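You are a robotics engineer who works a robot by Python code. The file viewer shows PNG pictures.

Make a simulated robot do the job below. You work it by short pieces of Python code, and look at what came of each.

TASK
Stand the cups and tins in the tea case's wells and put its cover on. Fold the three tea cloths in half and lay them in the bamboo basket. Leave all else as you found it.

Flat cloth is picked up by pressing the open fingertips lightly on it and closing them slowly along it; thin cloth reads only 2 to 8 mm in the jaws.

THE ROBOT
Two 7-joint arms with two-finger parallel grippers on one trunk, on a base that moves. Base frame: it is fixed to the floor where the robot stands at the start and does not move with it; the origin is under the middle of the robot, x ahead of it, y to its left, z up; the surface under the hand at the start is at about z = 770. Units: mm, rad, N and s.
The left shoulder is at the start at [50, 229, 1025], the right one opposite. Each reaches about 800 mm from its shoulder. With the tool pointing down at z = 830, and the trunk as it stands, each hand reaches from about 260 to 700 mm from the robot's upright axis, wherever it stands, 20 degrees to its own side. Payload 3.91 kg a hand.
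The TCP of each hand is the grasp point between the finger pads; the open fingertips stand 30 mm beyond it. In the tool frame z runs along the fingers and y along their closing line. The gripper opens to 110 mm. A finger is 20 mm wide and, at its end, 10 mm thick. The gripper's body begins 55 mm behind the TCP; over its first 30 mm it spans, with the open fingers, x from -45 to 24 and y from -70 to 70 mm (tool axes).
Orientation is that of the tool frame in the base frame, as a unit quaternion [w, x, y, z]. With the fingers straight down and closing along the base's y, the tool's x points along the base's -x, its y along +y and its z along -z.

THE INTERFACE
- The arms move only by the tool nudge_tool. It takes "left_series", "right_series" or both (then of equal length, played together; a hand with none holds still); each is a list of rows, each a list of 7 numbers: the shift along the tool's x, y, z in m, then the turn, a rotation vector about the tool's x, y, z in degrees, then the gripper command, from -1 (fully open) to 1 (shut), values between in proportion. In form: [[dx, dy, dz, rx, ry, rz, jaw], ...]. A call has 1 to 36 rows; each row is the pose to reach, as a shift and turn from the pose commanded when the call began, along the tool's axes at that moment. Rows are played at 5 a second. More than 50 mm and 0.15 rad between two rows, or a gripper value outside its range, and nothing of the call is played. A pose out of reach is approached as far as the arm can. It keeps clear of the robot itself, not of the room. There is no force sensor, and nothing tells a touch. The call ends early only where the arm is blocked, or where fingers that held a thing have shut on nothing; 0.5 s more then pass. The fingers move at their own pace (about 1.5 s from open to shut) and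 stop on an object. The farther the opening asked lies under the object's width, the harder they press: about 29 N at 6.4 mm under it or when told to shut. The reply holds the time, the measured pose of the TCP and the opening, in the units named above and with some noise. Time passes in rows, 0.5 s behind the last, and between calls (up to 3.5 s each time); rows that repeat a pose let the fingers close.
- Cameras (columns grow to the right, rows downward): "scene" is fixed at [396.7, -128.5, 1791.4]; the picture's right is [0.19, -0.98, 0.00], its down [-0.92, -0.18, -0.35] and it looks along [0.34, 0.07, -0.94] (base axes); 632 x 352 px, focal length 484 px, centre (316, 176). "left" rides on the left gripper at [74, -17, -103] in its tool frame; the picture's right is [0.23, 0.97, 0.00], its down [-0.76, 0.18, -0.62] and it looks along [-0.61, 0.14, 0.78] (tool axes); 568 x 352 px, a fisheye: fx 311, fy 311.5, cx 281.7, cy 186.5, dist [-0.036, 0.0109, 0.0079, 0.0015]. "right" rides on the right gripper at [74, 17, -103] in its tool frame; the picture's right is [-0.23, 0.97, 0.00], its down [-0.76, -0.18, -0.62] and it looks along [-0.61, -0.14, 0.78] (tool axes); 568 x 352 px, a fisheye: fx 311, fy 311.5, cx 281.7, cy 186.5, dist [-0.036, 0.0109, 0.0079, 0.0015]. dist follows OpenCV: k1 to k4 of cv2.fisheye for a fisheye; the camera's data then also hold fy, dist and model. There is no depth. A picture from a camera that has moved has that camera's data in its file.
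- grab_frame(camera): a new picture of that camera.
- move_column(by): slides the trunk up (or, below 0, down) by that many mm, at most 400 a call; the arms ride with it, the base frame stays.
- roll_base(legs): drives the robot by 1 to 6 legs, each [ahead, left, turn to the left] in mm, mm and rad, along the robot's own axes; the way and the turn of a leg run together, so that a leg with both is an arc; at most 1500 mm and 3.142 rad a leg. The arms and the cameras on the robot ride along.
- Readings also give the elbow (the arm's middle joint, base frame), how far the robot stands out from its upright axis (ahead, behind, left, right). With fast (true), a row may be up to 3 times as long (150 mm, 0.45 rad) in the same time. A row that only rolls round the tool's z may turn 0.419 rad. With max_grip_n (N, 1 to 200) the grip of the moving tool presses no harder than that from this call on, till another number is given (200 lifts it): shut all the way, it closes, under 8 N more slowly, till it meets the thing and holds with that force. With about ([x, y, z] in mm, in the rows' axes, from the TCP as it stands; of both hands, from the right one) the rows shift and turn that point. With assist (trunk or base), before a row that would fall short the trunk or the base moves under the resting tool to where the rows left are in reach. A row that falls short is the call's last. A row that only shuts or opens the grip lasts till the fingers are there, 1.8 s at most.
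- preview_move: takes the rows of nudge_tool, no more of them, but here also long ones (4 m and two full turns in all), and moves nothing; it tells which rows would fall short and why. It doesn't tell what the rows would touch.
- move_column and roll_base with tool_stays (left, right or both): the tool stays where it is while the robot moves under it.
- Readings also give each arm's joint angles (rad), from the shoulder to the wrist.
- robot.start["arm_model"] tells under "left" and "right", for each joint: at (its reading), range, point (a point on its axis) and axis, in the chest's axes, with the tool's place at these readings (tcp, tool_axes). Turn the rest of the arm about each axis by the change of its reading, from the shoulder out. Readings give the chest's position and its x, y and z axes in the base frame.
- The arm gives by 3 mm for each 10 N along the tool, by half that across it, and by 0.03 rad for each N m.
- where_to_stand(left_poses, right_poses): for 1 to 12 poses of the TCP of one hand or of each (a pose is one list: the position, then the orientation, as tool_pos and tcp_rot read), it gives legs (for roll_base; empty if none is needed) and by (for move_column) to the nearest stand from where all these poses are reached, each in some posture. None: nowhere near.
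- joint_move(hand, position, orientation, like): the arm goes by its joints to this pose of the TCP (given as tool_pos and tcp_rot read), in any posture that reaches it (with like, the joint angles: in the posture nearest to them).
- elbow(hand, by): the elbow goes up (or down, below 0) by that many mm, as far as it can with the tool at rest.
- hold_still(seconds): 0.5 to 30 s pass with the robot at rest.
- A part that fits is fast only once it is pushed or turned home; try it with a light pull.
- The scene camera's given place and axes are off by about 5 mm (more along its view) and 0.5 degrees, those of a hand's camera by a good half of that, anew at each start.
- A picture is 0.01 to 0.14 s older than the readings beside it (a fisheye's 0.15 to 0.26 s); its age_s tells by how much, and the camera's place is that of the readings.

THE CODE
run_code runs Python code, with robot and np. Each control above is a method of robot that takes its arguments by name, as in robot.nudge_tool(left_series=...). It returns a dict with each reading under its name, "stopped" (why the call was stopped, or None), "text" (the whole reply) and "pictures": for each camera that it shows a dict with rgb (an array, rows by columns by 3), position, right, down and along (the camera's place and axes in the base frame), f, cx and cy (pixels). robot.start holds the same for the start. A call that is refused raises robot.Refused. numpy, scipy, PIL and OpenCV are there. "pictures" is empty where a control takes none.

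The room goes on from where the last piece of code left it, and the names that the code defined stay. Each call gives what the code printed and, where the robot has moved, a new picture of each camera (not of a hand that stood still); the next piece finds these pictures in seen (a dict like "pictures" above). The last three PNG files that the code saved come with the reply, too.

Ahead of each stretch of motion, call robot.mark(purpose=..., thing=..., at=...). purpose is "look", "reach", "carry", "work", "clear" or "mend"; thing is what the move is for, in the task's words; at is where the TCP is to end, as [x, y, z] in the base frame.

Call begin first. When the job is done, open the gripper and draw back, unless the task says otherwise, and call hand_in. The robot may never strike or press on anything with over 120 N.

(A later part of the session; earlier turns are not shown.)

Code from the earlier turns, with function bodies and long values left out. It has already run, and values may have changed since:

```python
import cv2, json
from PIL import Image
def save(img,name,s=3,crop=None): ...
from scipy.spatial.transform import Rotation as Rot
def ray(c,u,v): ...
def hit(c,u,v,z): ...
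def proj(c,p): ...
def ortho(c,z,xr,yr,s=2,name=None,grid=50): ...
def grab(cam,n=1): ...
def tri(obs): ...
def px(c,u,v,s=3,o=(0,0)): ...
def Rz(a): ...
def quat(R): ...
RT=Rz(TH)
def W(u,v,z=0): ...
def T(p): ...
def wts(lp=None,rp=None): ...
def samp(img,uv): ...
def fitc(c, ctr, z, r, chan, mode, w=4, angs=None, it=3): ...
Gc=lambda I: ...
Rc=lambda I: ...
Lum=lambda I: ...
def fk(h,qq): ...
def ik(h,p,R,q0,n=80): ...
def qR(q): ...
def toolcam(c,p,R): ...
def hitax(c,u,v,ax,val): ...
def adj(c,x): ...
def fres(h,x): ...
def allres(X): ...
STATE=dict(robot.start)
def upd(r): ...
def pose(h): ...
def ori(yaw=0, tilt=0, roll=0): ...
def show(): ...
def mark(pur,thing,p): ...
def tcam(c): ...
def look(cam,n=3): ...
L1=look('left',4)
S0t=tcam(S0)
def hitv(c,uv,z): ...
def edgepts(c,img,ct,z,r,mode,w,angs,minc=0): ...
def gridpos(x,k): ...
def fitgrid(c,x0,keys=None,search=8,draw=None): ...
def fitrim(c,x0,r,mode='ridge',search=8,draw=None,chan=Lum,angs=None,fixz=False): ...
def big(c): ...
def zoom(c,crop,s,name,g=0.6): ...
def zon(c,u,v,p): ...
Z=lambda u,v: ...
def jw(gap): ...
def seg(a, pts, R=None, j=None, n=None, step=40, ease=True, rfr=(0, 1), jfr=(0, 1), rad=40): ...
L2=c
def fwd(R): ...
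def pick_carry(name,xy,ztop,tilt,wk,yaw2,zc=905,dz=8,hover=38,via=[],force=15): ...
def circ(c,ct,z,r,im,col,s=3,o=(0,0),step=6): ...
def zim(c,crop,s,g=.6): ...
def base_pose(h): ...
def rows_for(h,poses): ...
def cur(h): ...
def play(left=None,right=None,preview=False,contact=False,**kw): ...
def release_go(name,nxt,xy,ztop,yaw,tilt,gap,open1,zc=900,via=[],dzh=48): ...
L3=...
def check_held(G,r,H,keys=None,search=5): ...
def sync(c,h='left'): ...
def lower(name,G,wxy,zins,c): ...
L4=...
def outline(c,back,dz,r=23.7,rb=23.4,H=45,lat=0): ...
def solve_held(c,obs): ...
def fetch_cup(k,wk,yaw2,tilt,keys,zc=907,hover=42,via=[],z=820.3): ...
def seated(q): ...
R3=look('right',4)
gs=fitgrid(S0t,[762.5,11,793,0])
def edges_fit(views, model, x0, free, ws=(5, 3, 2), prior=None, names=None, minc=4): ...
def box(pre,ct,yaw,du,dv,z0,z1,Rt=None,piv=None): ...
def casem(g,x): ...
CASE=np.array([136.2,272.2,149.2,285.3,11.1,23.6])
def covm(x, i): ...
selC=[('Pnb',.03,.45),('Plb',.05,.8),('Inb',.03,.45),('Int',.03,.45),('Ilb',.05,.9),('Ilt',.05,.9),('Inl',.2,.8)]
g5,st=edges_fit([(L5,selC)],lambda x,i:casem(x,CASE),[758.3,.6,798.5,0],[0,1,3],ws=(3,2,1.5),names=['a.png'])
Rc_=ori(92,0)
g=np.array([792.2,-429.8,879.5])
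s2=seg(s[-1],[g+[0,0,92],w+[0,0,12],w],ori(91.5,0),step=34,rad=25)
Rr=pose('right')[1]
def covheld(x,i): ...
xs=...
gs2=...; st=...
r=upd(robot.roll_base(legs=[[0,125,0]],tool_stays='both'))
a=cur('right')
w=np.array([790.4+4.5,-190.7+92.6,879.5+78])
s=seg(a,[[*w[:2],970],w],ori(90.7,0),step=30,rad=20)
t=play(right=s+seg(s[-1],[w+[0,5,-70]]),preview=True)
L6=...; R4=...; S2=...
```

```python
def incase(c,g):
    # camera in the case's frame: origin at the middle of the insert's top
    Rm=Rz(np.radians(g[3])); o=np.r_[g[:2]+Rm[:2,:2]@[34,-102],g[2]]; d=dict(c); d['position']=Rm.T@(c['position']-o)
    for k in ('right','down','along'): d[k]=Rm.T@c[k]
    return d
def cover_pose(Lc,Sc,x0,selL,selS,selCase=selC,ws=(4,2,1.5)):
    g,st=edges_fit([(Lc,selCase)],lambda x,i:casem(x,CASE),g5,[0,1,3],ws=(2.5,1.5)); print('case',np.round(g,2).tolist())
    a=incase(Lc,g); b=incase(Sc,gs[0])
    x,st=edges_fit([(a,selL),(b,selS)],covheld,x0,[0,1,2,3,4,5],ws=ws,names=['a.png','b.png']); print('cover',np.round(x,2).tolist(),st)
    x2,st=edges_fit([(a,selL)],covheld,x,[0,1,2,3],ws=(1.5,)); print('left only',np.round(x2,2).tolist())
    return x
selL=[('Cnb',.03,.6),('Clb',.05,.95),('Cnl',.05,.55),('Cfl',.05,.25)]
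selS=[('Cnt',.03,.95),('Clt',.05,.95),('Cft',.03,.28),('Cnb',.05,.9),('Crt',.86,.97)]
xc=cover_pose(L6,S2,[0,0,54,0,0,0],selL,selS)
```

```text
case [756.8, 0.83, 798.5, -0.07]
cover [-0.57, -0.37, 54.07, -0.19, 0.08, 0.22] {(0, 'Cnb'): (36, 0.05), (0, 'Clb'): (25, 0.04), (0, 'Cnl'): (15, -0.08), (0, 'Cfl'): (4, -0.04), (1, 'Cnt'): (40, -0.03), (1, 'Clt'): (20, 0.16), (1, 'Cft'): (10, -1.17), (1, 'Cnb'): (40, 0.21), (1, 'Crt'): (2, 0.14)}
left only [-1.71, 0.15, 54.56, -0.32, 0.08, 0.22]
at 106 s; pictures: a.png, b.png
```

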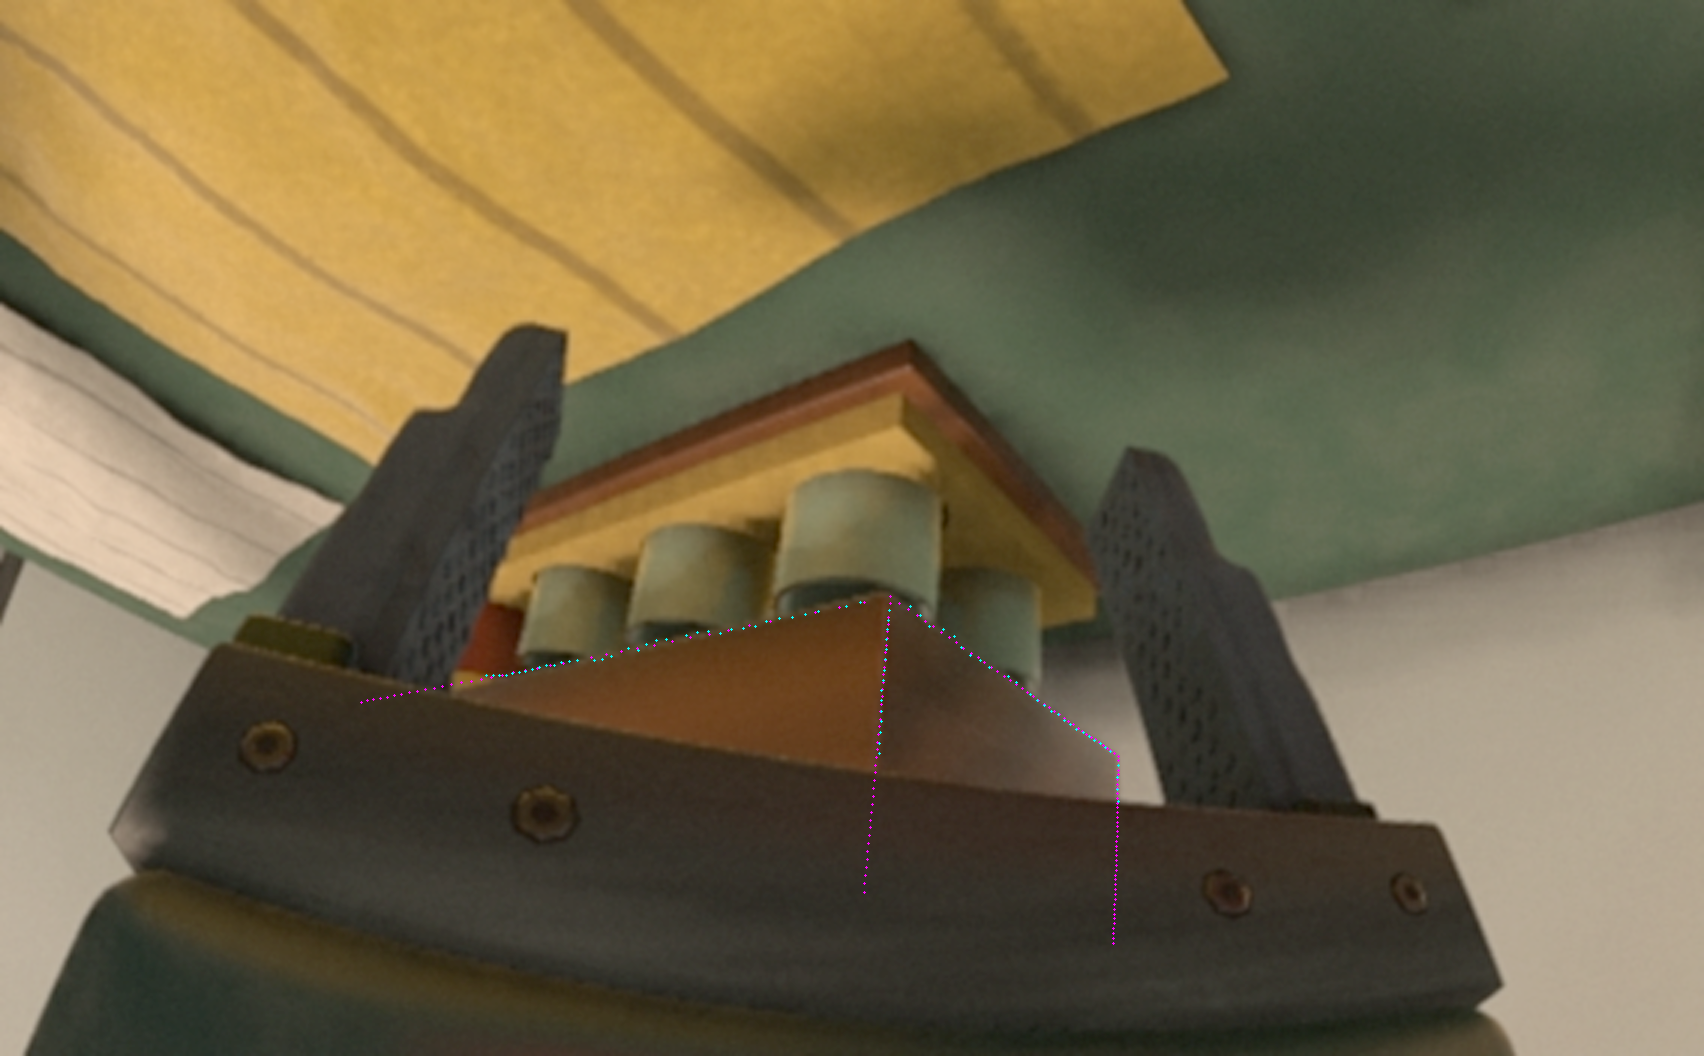

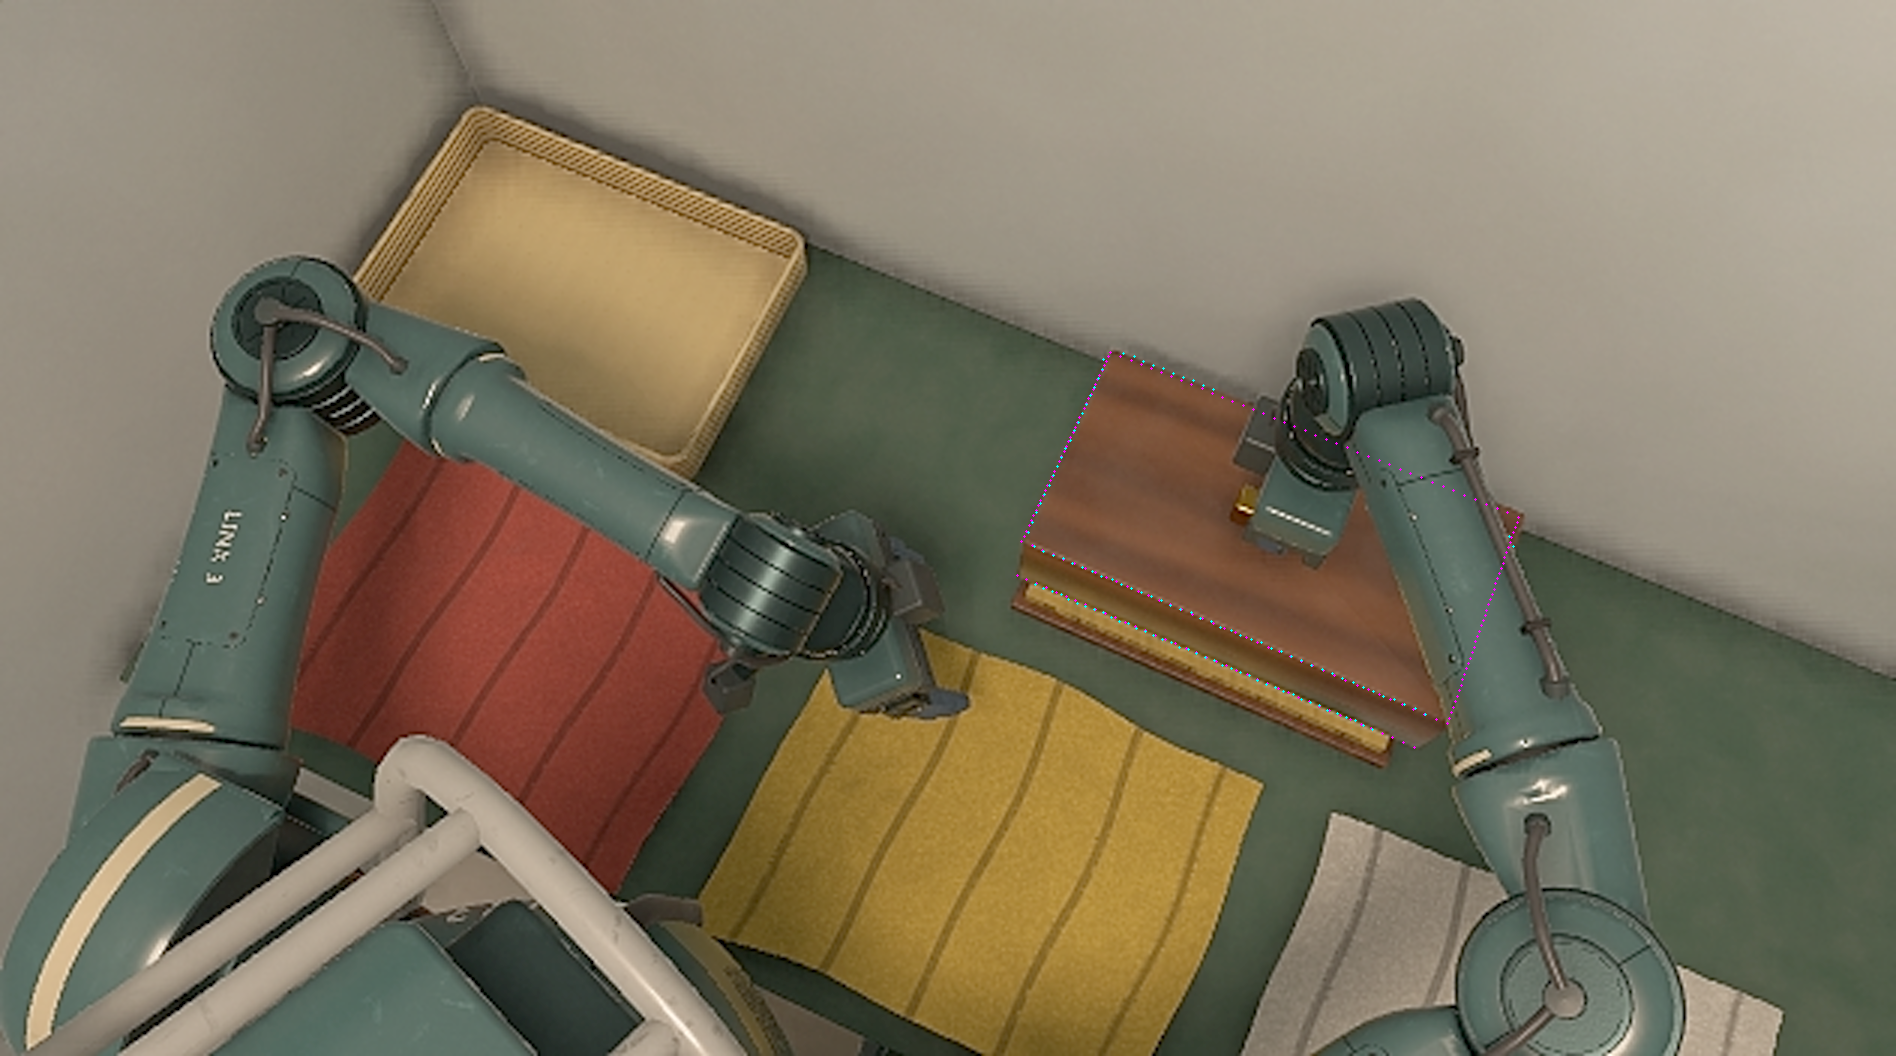

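```python
sync(R4,'right'); a=cur('right'); w=a[0]+[0.5,0.2,-47]; Rw=Rz(np.radians(.2))@a[1]
s=seg(a,[w],Rw,n=4); mark('carry','cover',w-[0,0,18]); play(right=s)
L7=look('left',4); S3=look('scene',4); R5=look('right',3)
xc=cover_pose(L7,S3,[0,0,7,0,0,0],[('Cnb',.03,.5),('Clb',.05,.9),('Cnl',.05,.95),('Cfl',.15,.8)],[('Cnt',.03,.95),('Clt',.05,.95),('Cft',.03,.28)],selCase=[('Pnb',.03,.45),('Plb',.05,.8),('Inb',.03,.45),('Ilb',.05,.9)],ws=(2.5,1.5))
```

```text
right rows 4 at [795.5 -97.5 909.9] err [ 1.4  0.2 -0.1] rot err 0.19 gap 17.5 elbow [ 551.3 -270.4 1132.9]
case [756.49, 0.96, 798.5, 0.0]
cover [2.16, -1.13, 7.43, -0.16, -0.63, -1.25] {(0, 'Cnb'): (36, 0.09), (0, 'Clb'): (17, 0.65), (0, 'Cnl'): (24, 0.08), (0, 'Cfl'): (11, -0.06), (1, 'Cnt'): (40, -0.11), (1, 'Clt'): (20, -0.23), (1, 'Cft'): (11, -0.79)}
left only [-0.85, 0.18, 9.66, -0.39, -0.63, -1.25]
at 107 s; pictures: scene, right, a.png, b.png
```

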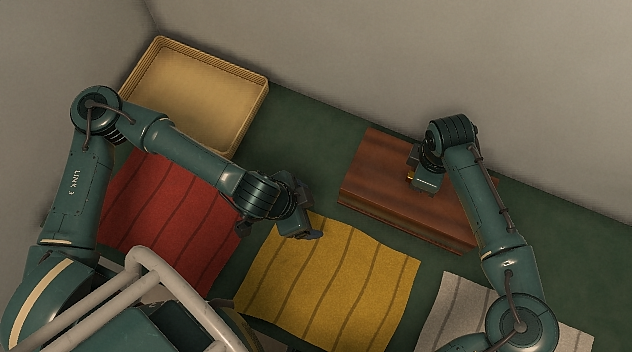

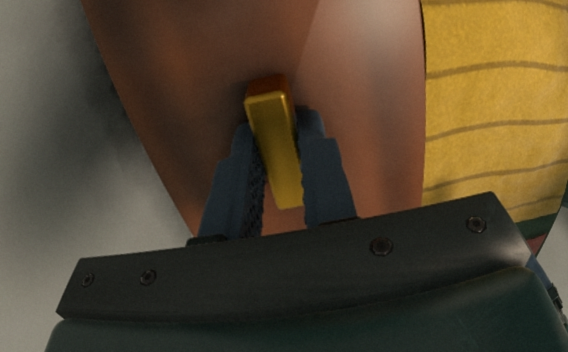

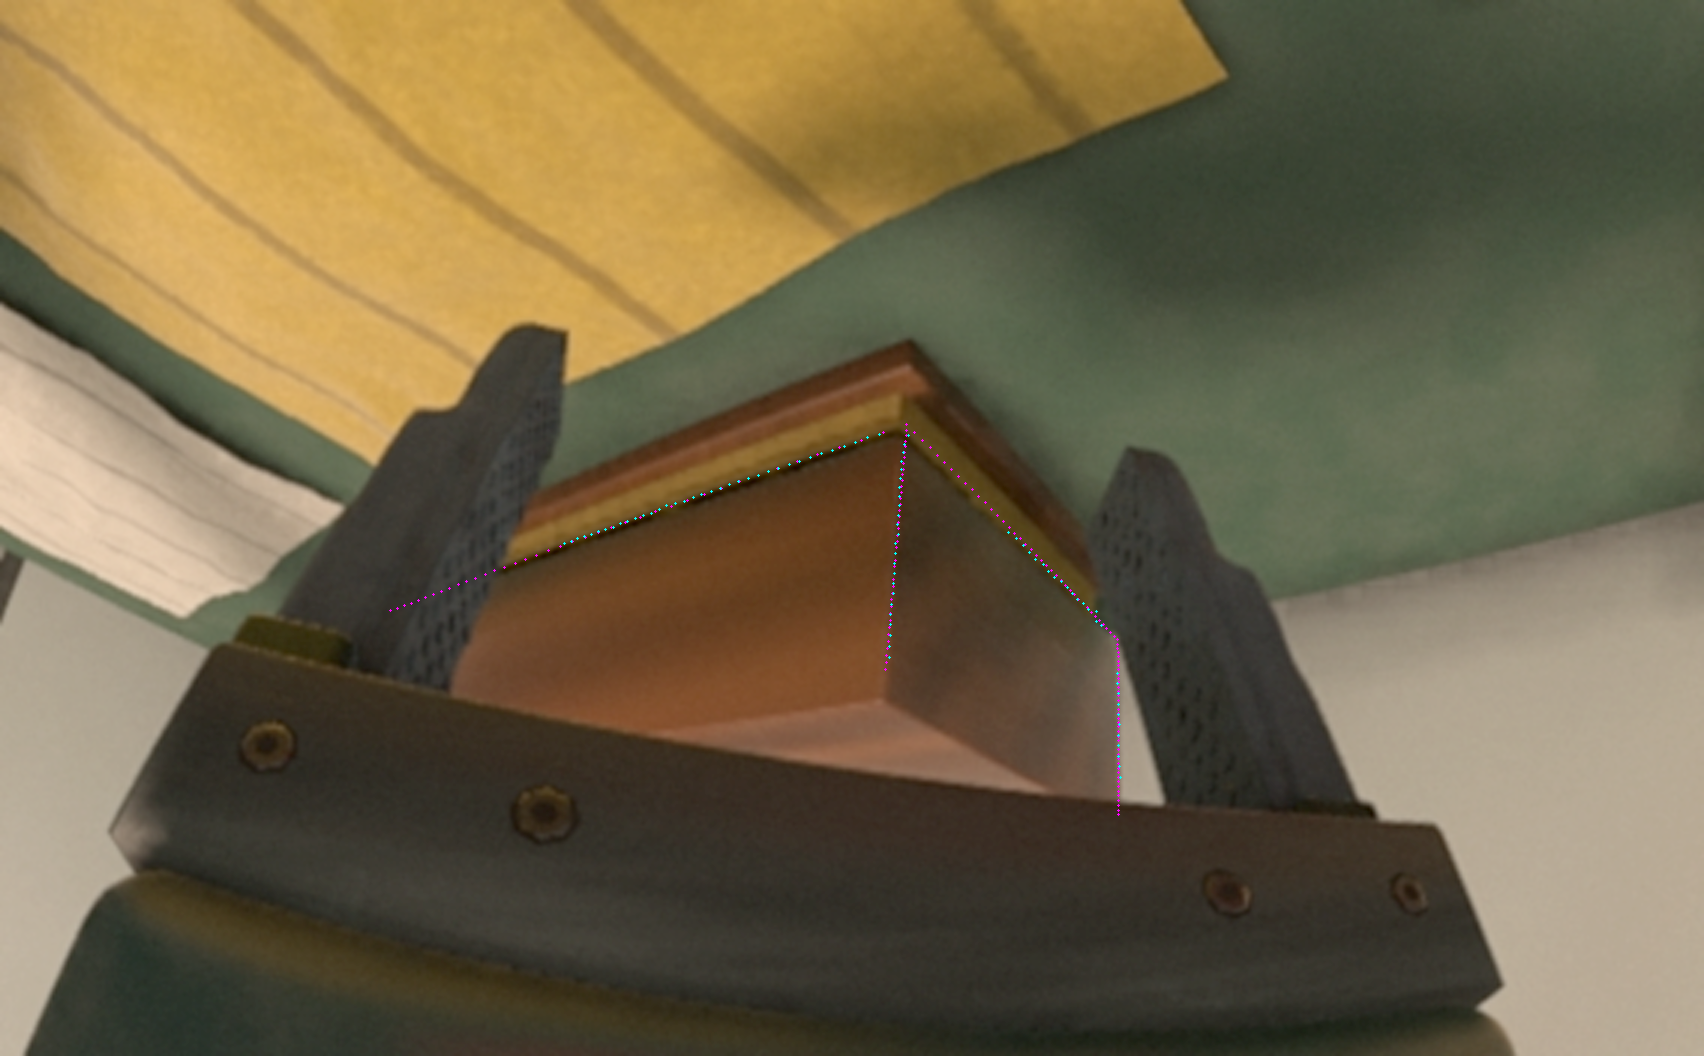

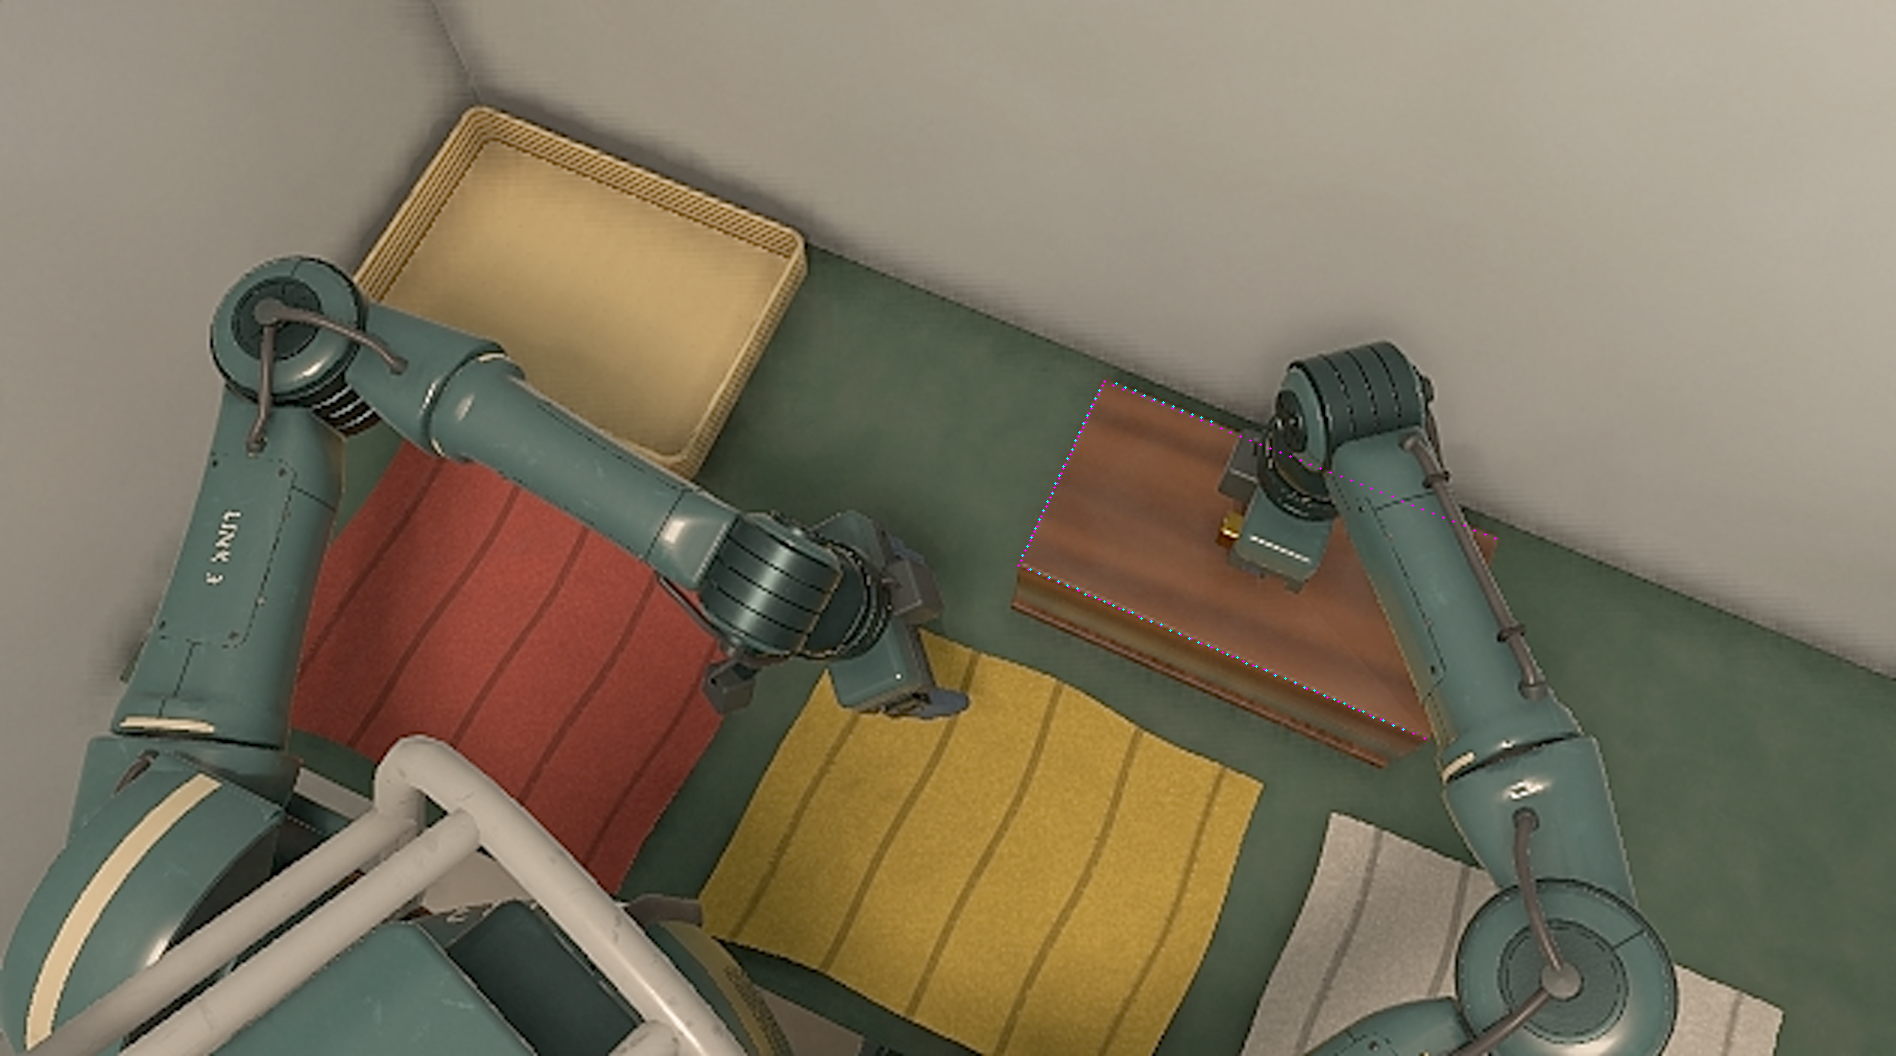

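```python
def cov2(x,i):
    # x: u,v,z,yaw,rx,ry,H, then shift of the earlier stop (u,v,yaw); views 0,1 now; 2,3 earlier
    c_=x[:3].copy(); y=x[3]
    if i>=2: c_+=[x[7],x[8],47.1]; y+=x[9]
    Rt=Rot.from_rotvec(np.radians([x[4],x[5],0])).as_matrix()
    return box('C',c_[:2],y,149.5,285.3,c_[2],c_[2]+x[6],Rt,c_)
a7=incase(L7,np.array([756.49,.96,798.5,0.]));a6=incase(L6,np.array([756.8,.83,798.5,-.07])); b7=incase(S3,gs[0]); b6=incase(S2,gs[0])
V=[(a7,[('Cnt',.02,.25),('Clt',.05,.55),('Cnl',.1,.9),('Cfl',.15,.8)]),(b7,[('Cnt',.03,.95),('Clt',.05,.95),('Cft',.03,.28)]),(a6,selL),(b6,selS)]
x,st=edges_fit(V,cov2,[0,0,8,0,0,0,75,-1,0,-.2],list(range(10)),ws=(3,2,1.5),names=['a.png','b.png']); print(np.round(x,2).tolist(),st)
cr=(230,100,400,270); im=zim(L7,cr,7); M={**cov2(x,0),**casem(np.array([-34,102,0,0.]),CASE)}
for nm in ('Cnb','Clb','Cnl','Cnt','Clt','Int','Ilt','Pnt','Plt','Pnl'):
    A,B=M[nm]
    for t in np.linspace(0,1,40 if nm!='Pnl' else 4): cv2.circle(im,tuple(int(round(v)) for v in (proj(a7,A+(B-A)*t)-cr[:2]+.5)*7-.5),1,(255,0,255) if nm[0]=='C' else (0,255,255),-1)
Image.fromarray(im).save('a.png')
```

```text
[-0.5, -0.42, 8.62, -0.42, -0.88, -0.82, 74.5, -0.69, -0.38, -0.04] {(0, 'Cnt'): (22, -0.08), (0, 'Clt'): (16, -0.02), (0, 'Cnl'): (24, -0.01), (0, 'Cfl'): (13, -0.2), (1, 'Cnt'): (40, 0.14), (1, 'Clt'): (20, 0.65), (1, 'Cft'): (11, -0.09), (2, 'Cnb'): (29, 0.03), (2, 'Clb'): (23, 0.04), (2, 'Cnl'): (17, -0.1), (2, 'Cfl'): (3, -0.64), (3, 'Cnt'): (40, 0.12), (3, 'Clt'): (20, 0.8), (3, 'Cft'): (11, -0.11), (3, 'Cnb'): (40, -0.03), (3, 'Crt'): (3, 0.52)}
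at 107 s; pictures: b.png, a.png
```

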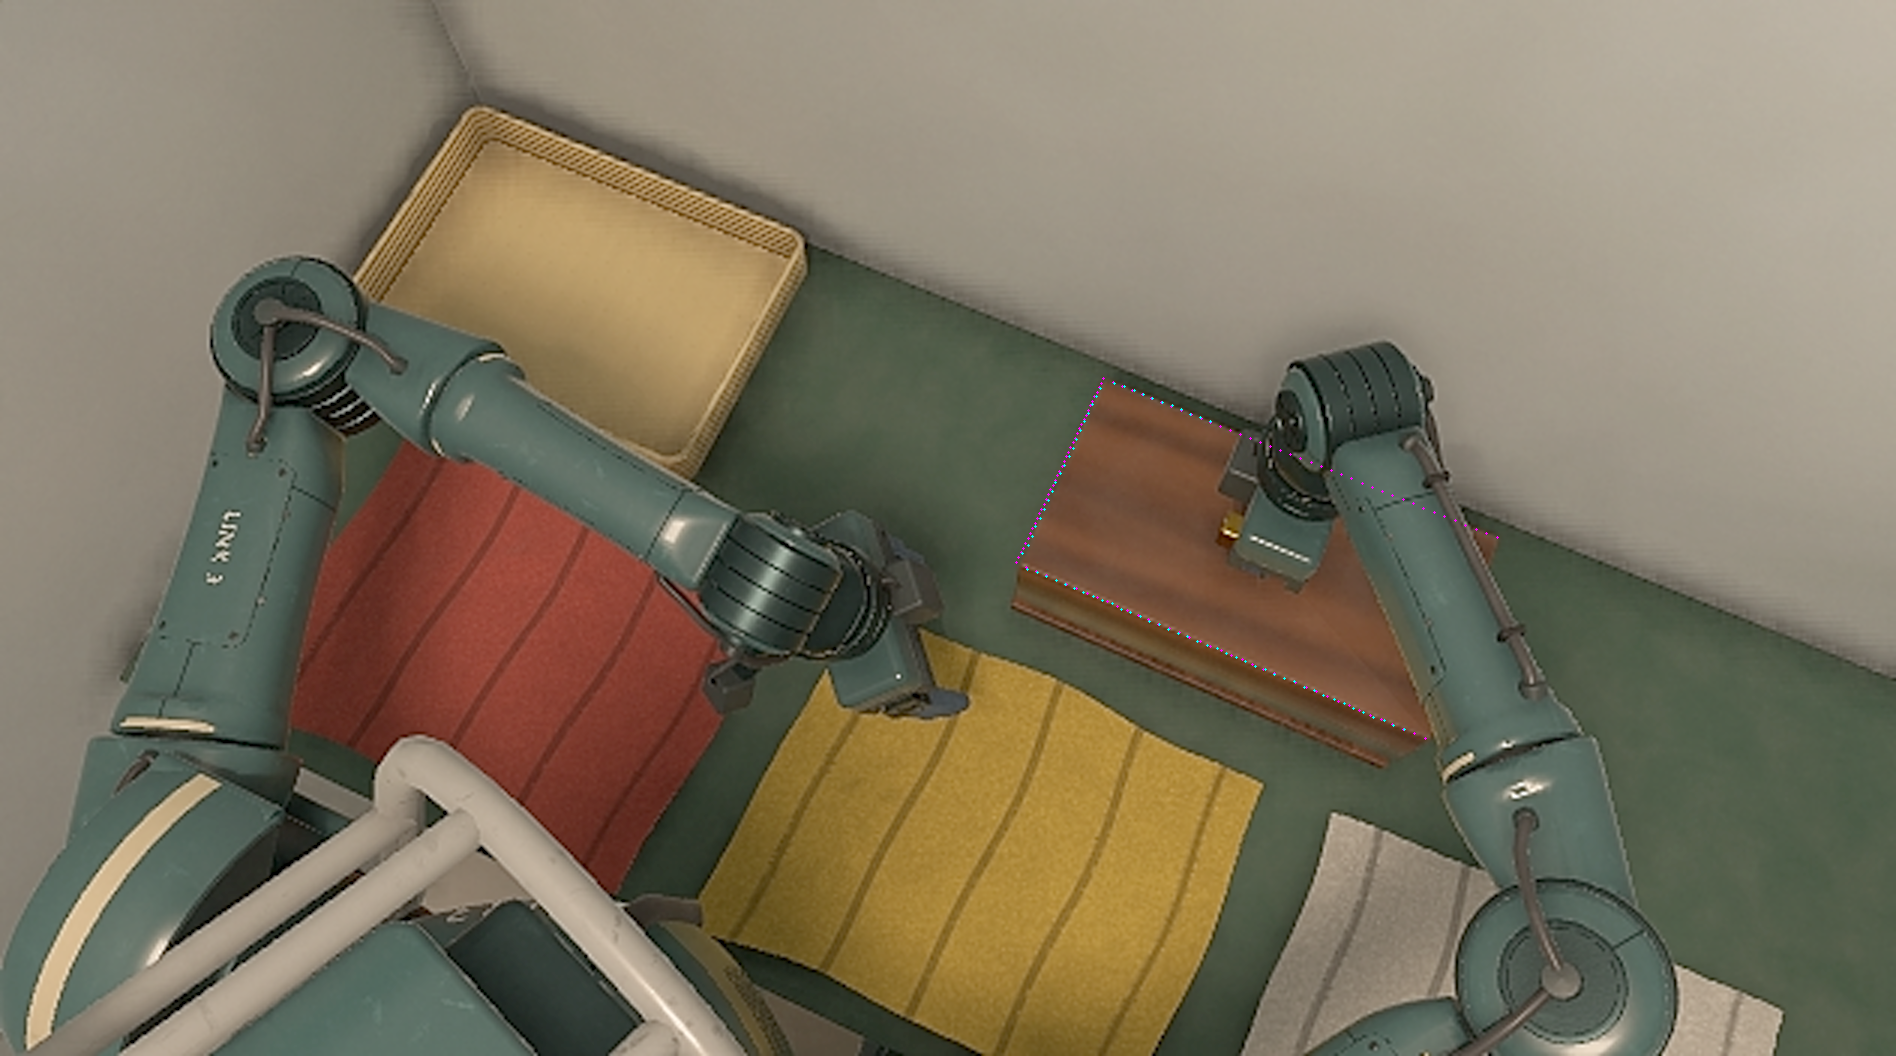

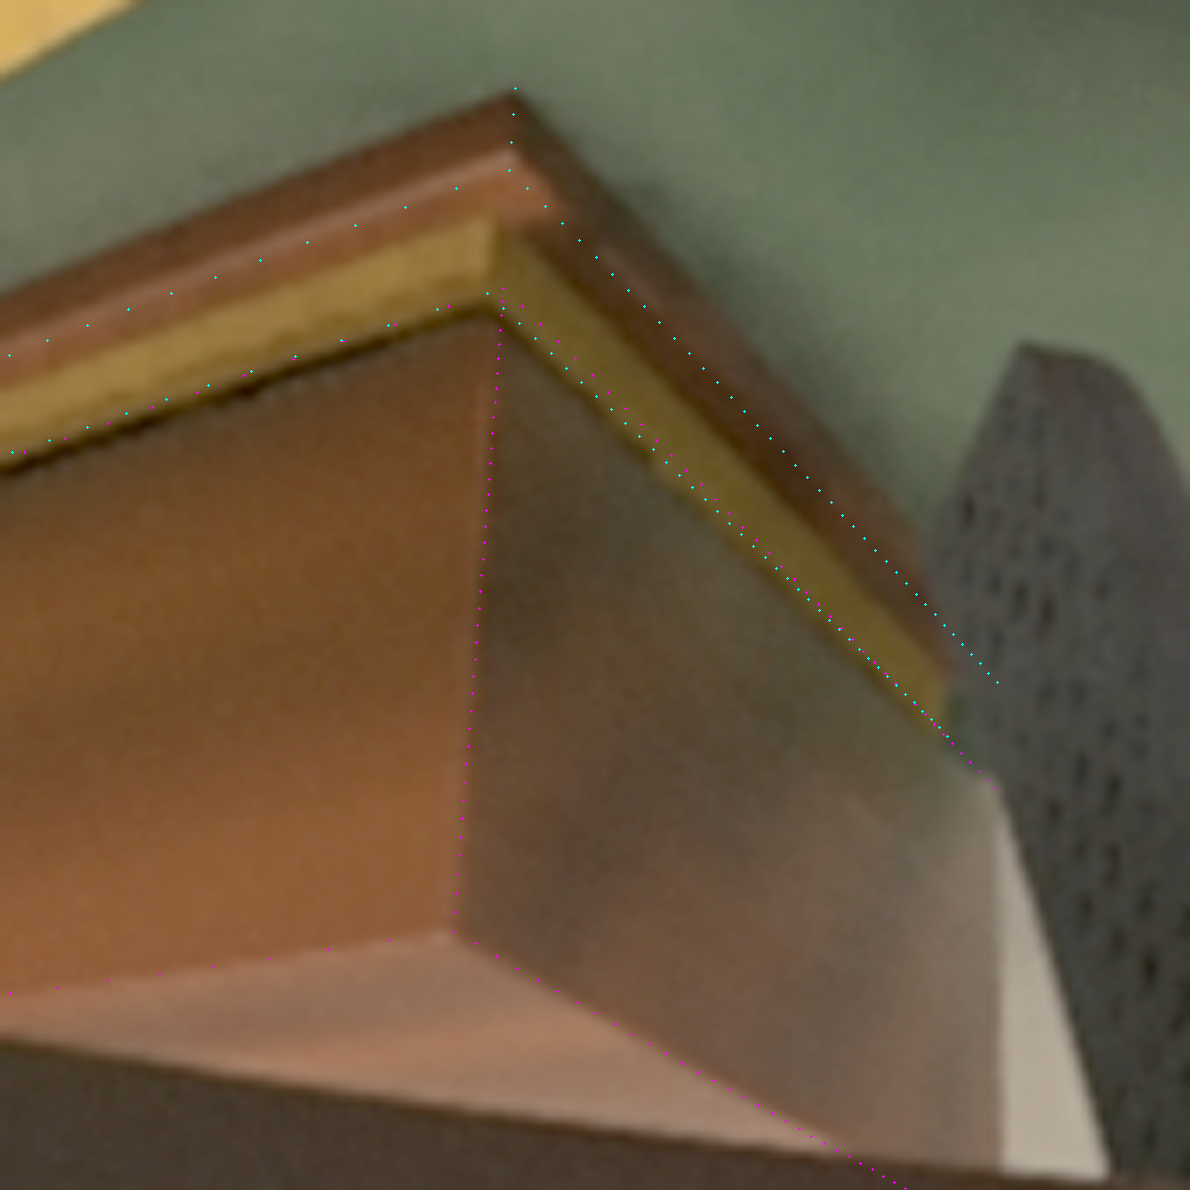

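```python
sync(R5,'right'); a=cur('right'); Rw=Rz(np.radians(.25))@a[1]; w=np.r_[a[0][:2]+[-.2,0],887.5]
s=[(np.r_[w[:2],z],Rw,1.) for z in (903,897,892,887.5)]
mark('carry','cover',w); play(right=s,contact=True)
L8=look('left',3); zoom(L8,(150,90,400,270),7,'a.png')
```

```text
right rows 4 at [795.1 -97.6 891.8] err [0.5 0.4 4.3] rot err 0.36 gap 17.9 elbow [ 553.7 -272.1 1125.9]
at 108 s; pictures: scene, right, a.png
```

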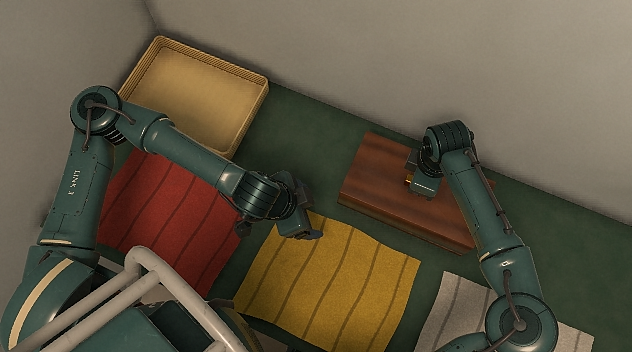

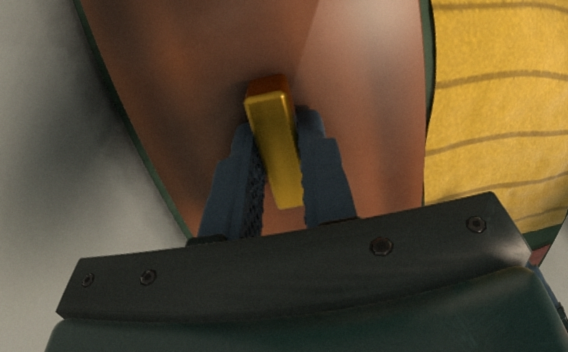

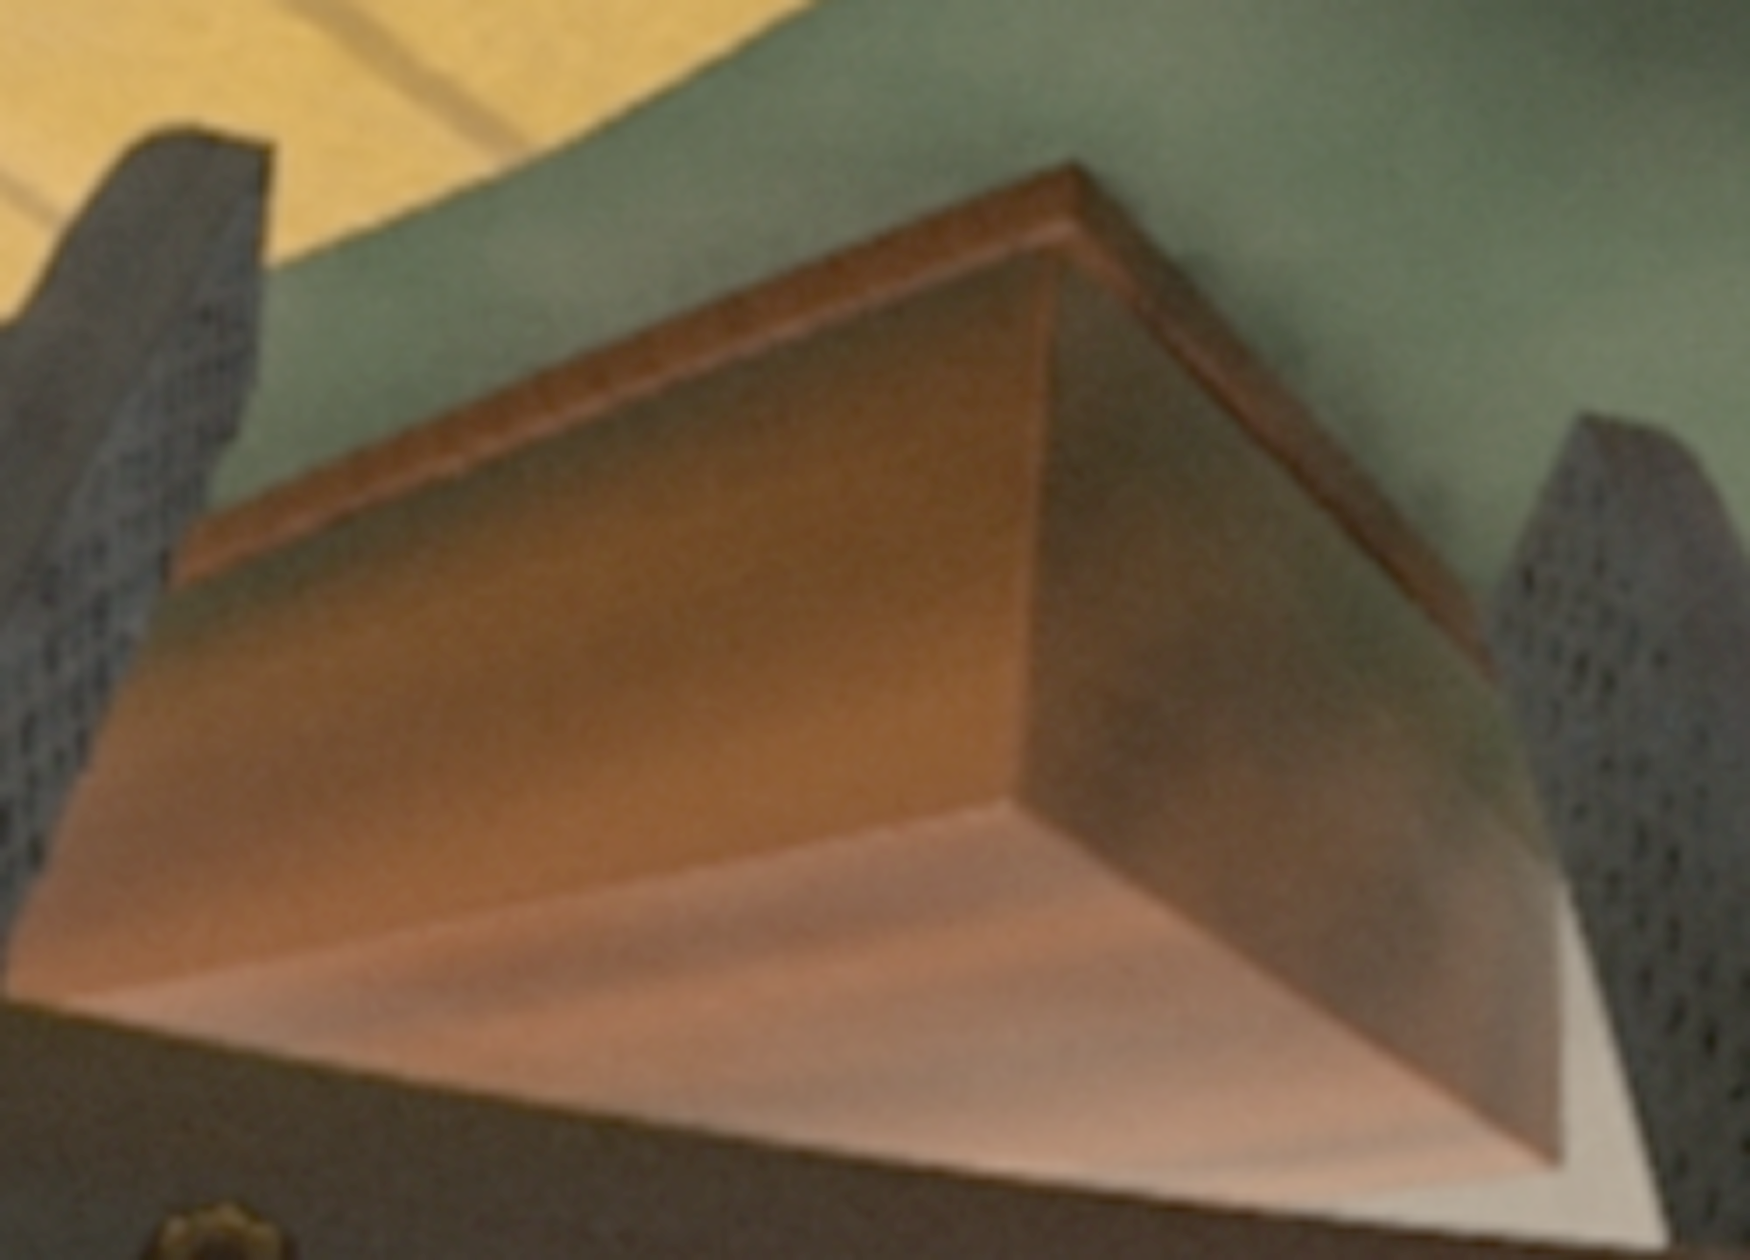

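```python
a=cur('right'); s=[(a[0]-[0,0,5],a[1],1.),(a[0]-[0,0,9],a[1],1.)]
mark('work','cover',a[0]); play(right=s,contact=True)
L9=look('left',3)
d=np.abs(L9['rgb'].astype(int)-L8['rgb']).mean(2); 
Image.fromarray(np.hstack([zim(L8,(230,100,380,230),6),zim(L9,(230,100,380,230),6)])).save('a.png')
```

```text
right rows 2 at [795.1 -97.6 891.8] err [ 0.5  0.4 13.3] rot err 0.48 gap 17.5 elbow [ 553.7 -272.1 1125.9]
at 109 s; pictures: scene, a.png
```

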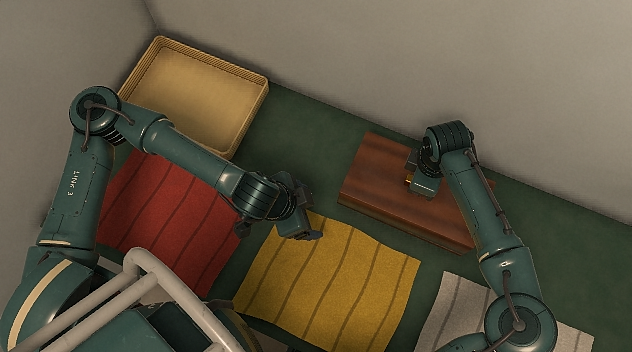

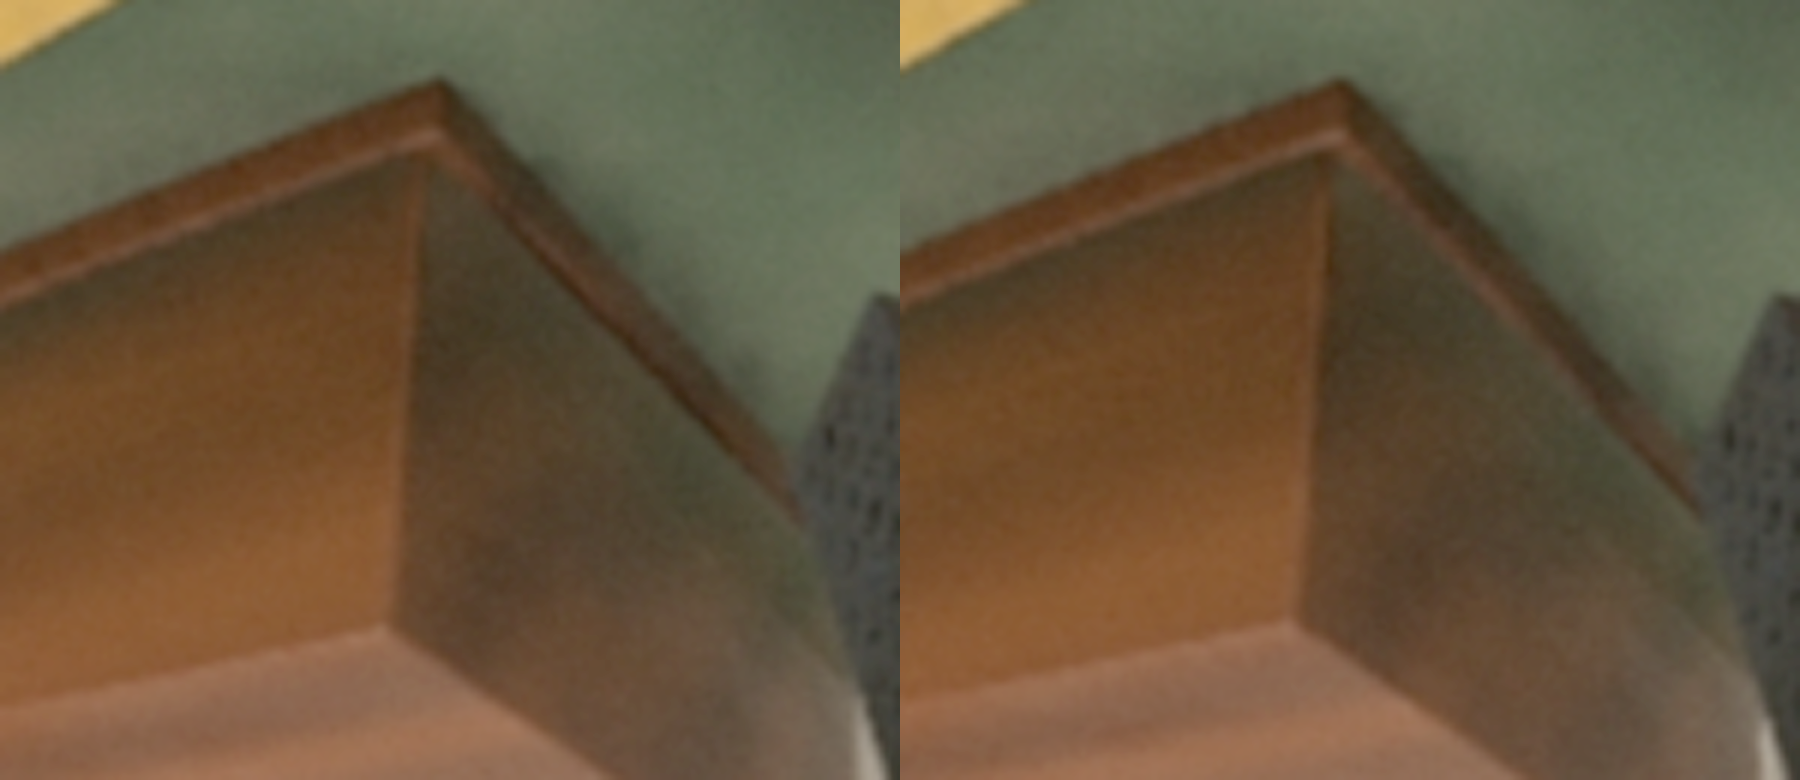

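```python
St=dict(S0t); St['position']=S0t['position']+[-4,-10.7,6]   # scene camera shifted into the left arm's reckoning
print('rim corners')
print('far-left',tri([px(St,478,106),px(L4,85,503)]),'near-left',tri([px(St,336,315),px(L4,478,458)]))
print('far-right',tri([px(St,804,236),px(L3,1608,490)]),tri([px(St,804,236),px(L2,1478,738)]),tri([px(St,804,236),px(L1,1398,732)]))
ortho(St,828,(660,960),(270,660),4,'a.png',grid=20); ortho(St,781,(660,960),(270,660),4,'b.png',grid=20)
ortho(St,776,(380,720),(-600,580),1.6,'c.png',grid=20);
```

```text
rim corners
far-left (array([918.6, 602.5, 813.9]), [1.4, 1.4]) near-left (array([707.1, 596.9, 820.6]), [0.5, 0.5])
far-right (array([913.2, 305.2, 820.6]), [2.0, 2.0]) (array([917.1, 306.4, 815.7]), [0.7, 0.7]) (array([914.4, 306.4, 816.4]), [2.6, 2.6])
at 109 s; pictures: a.png, b.png, c.png
```

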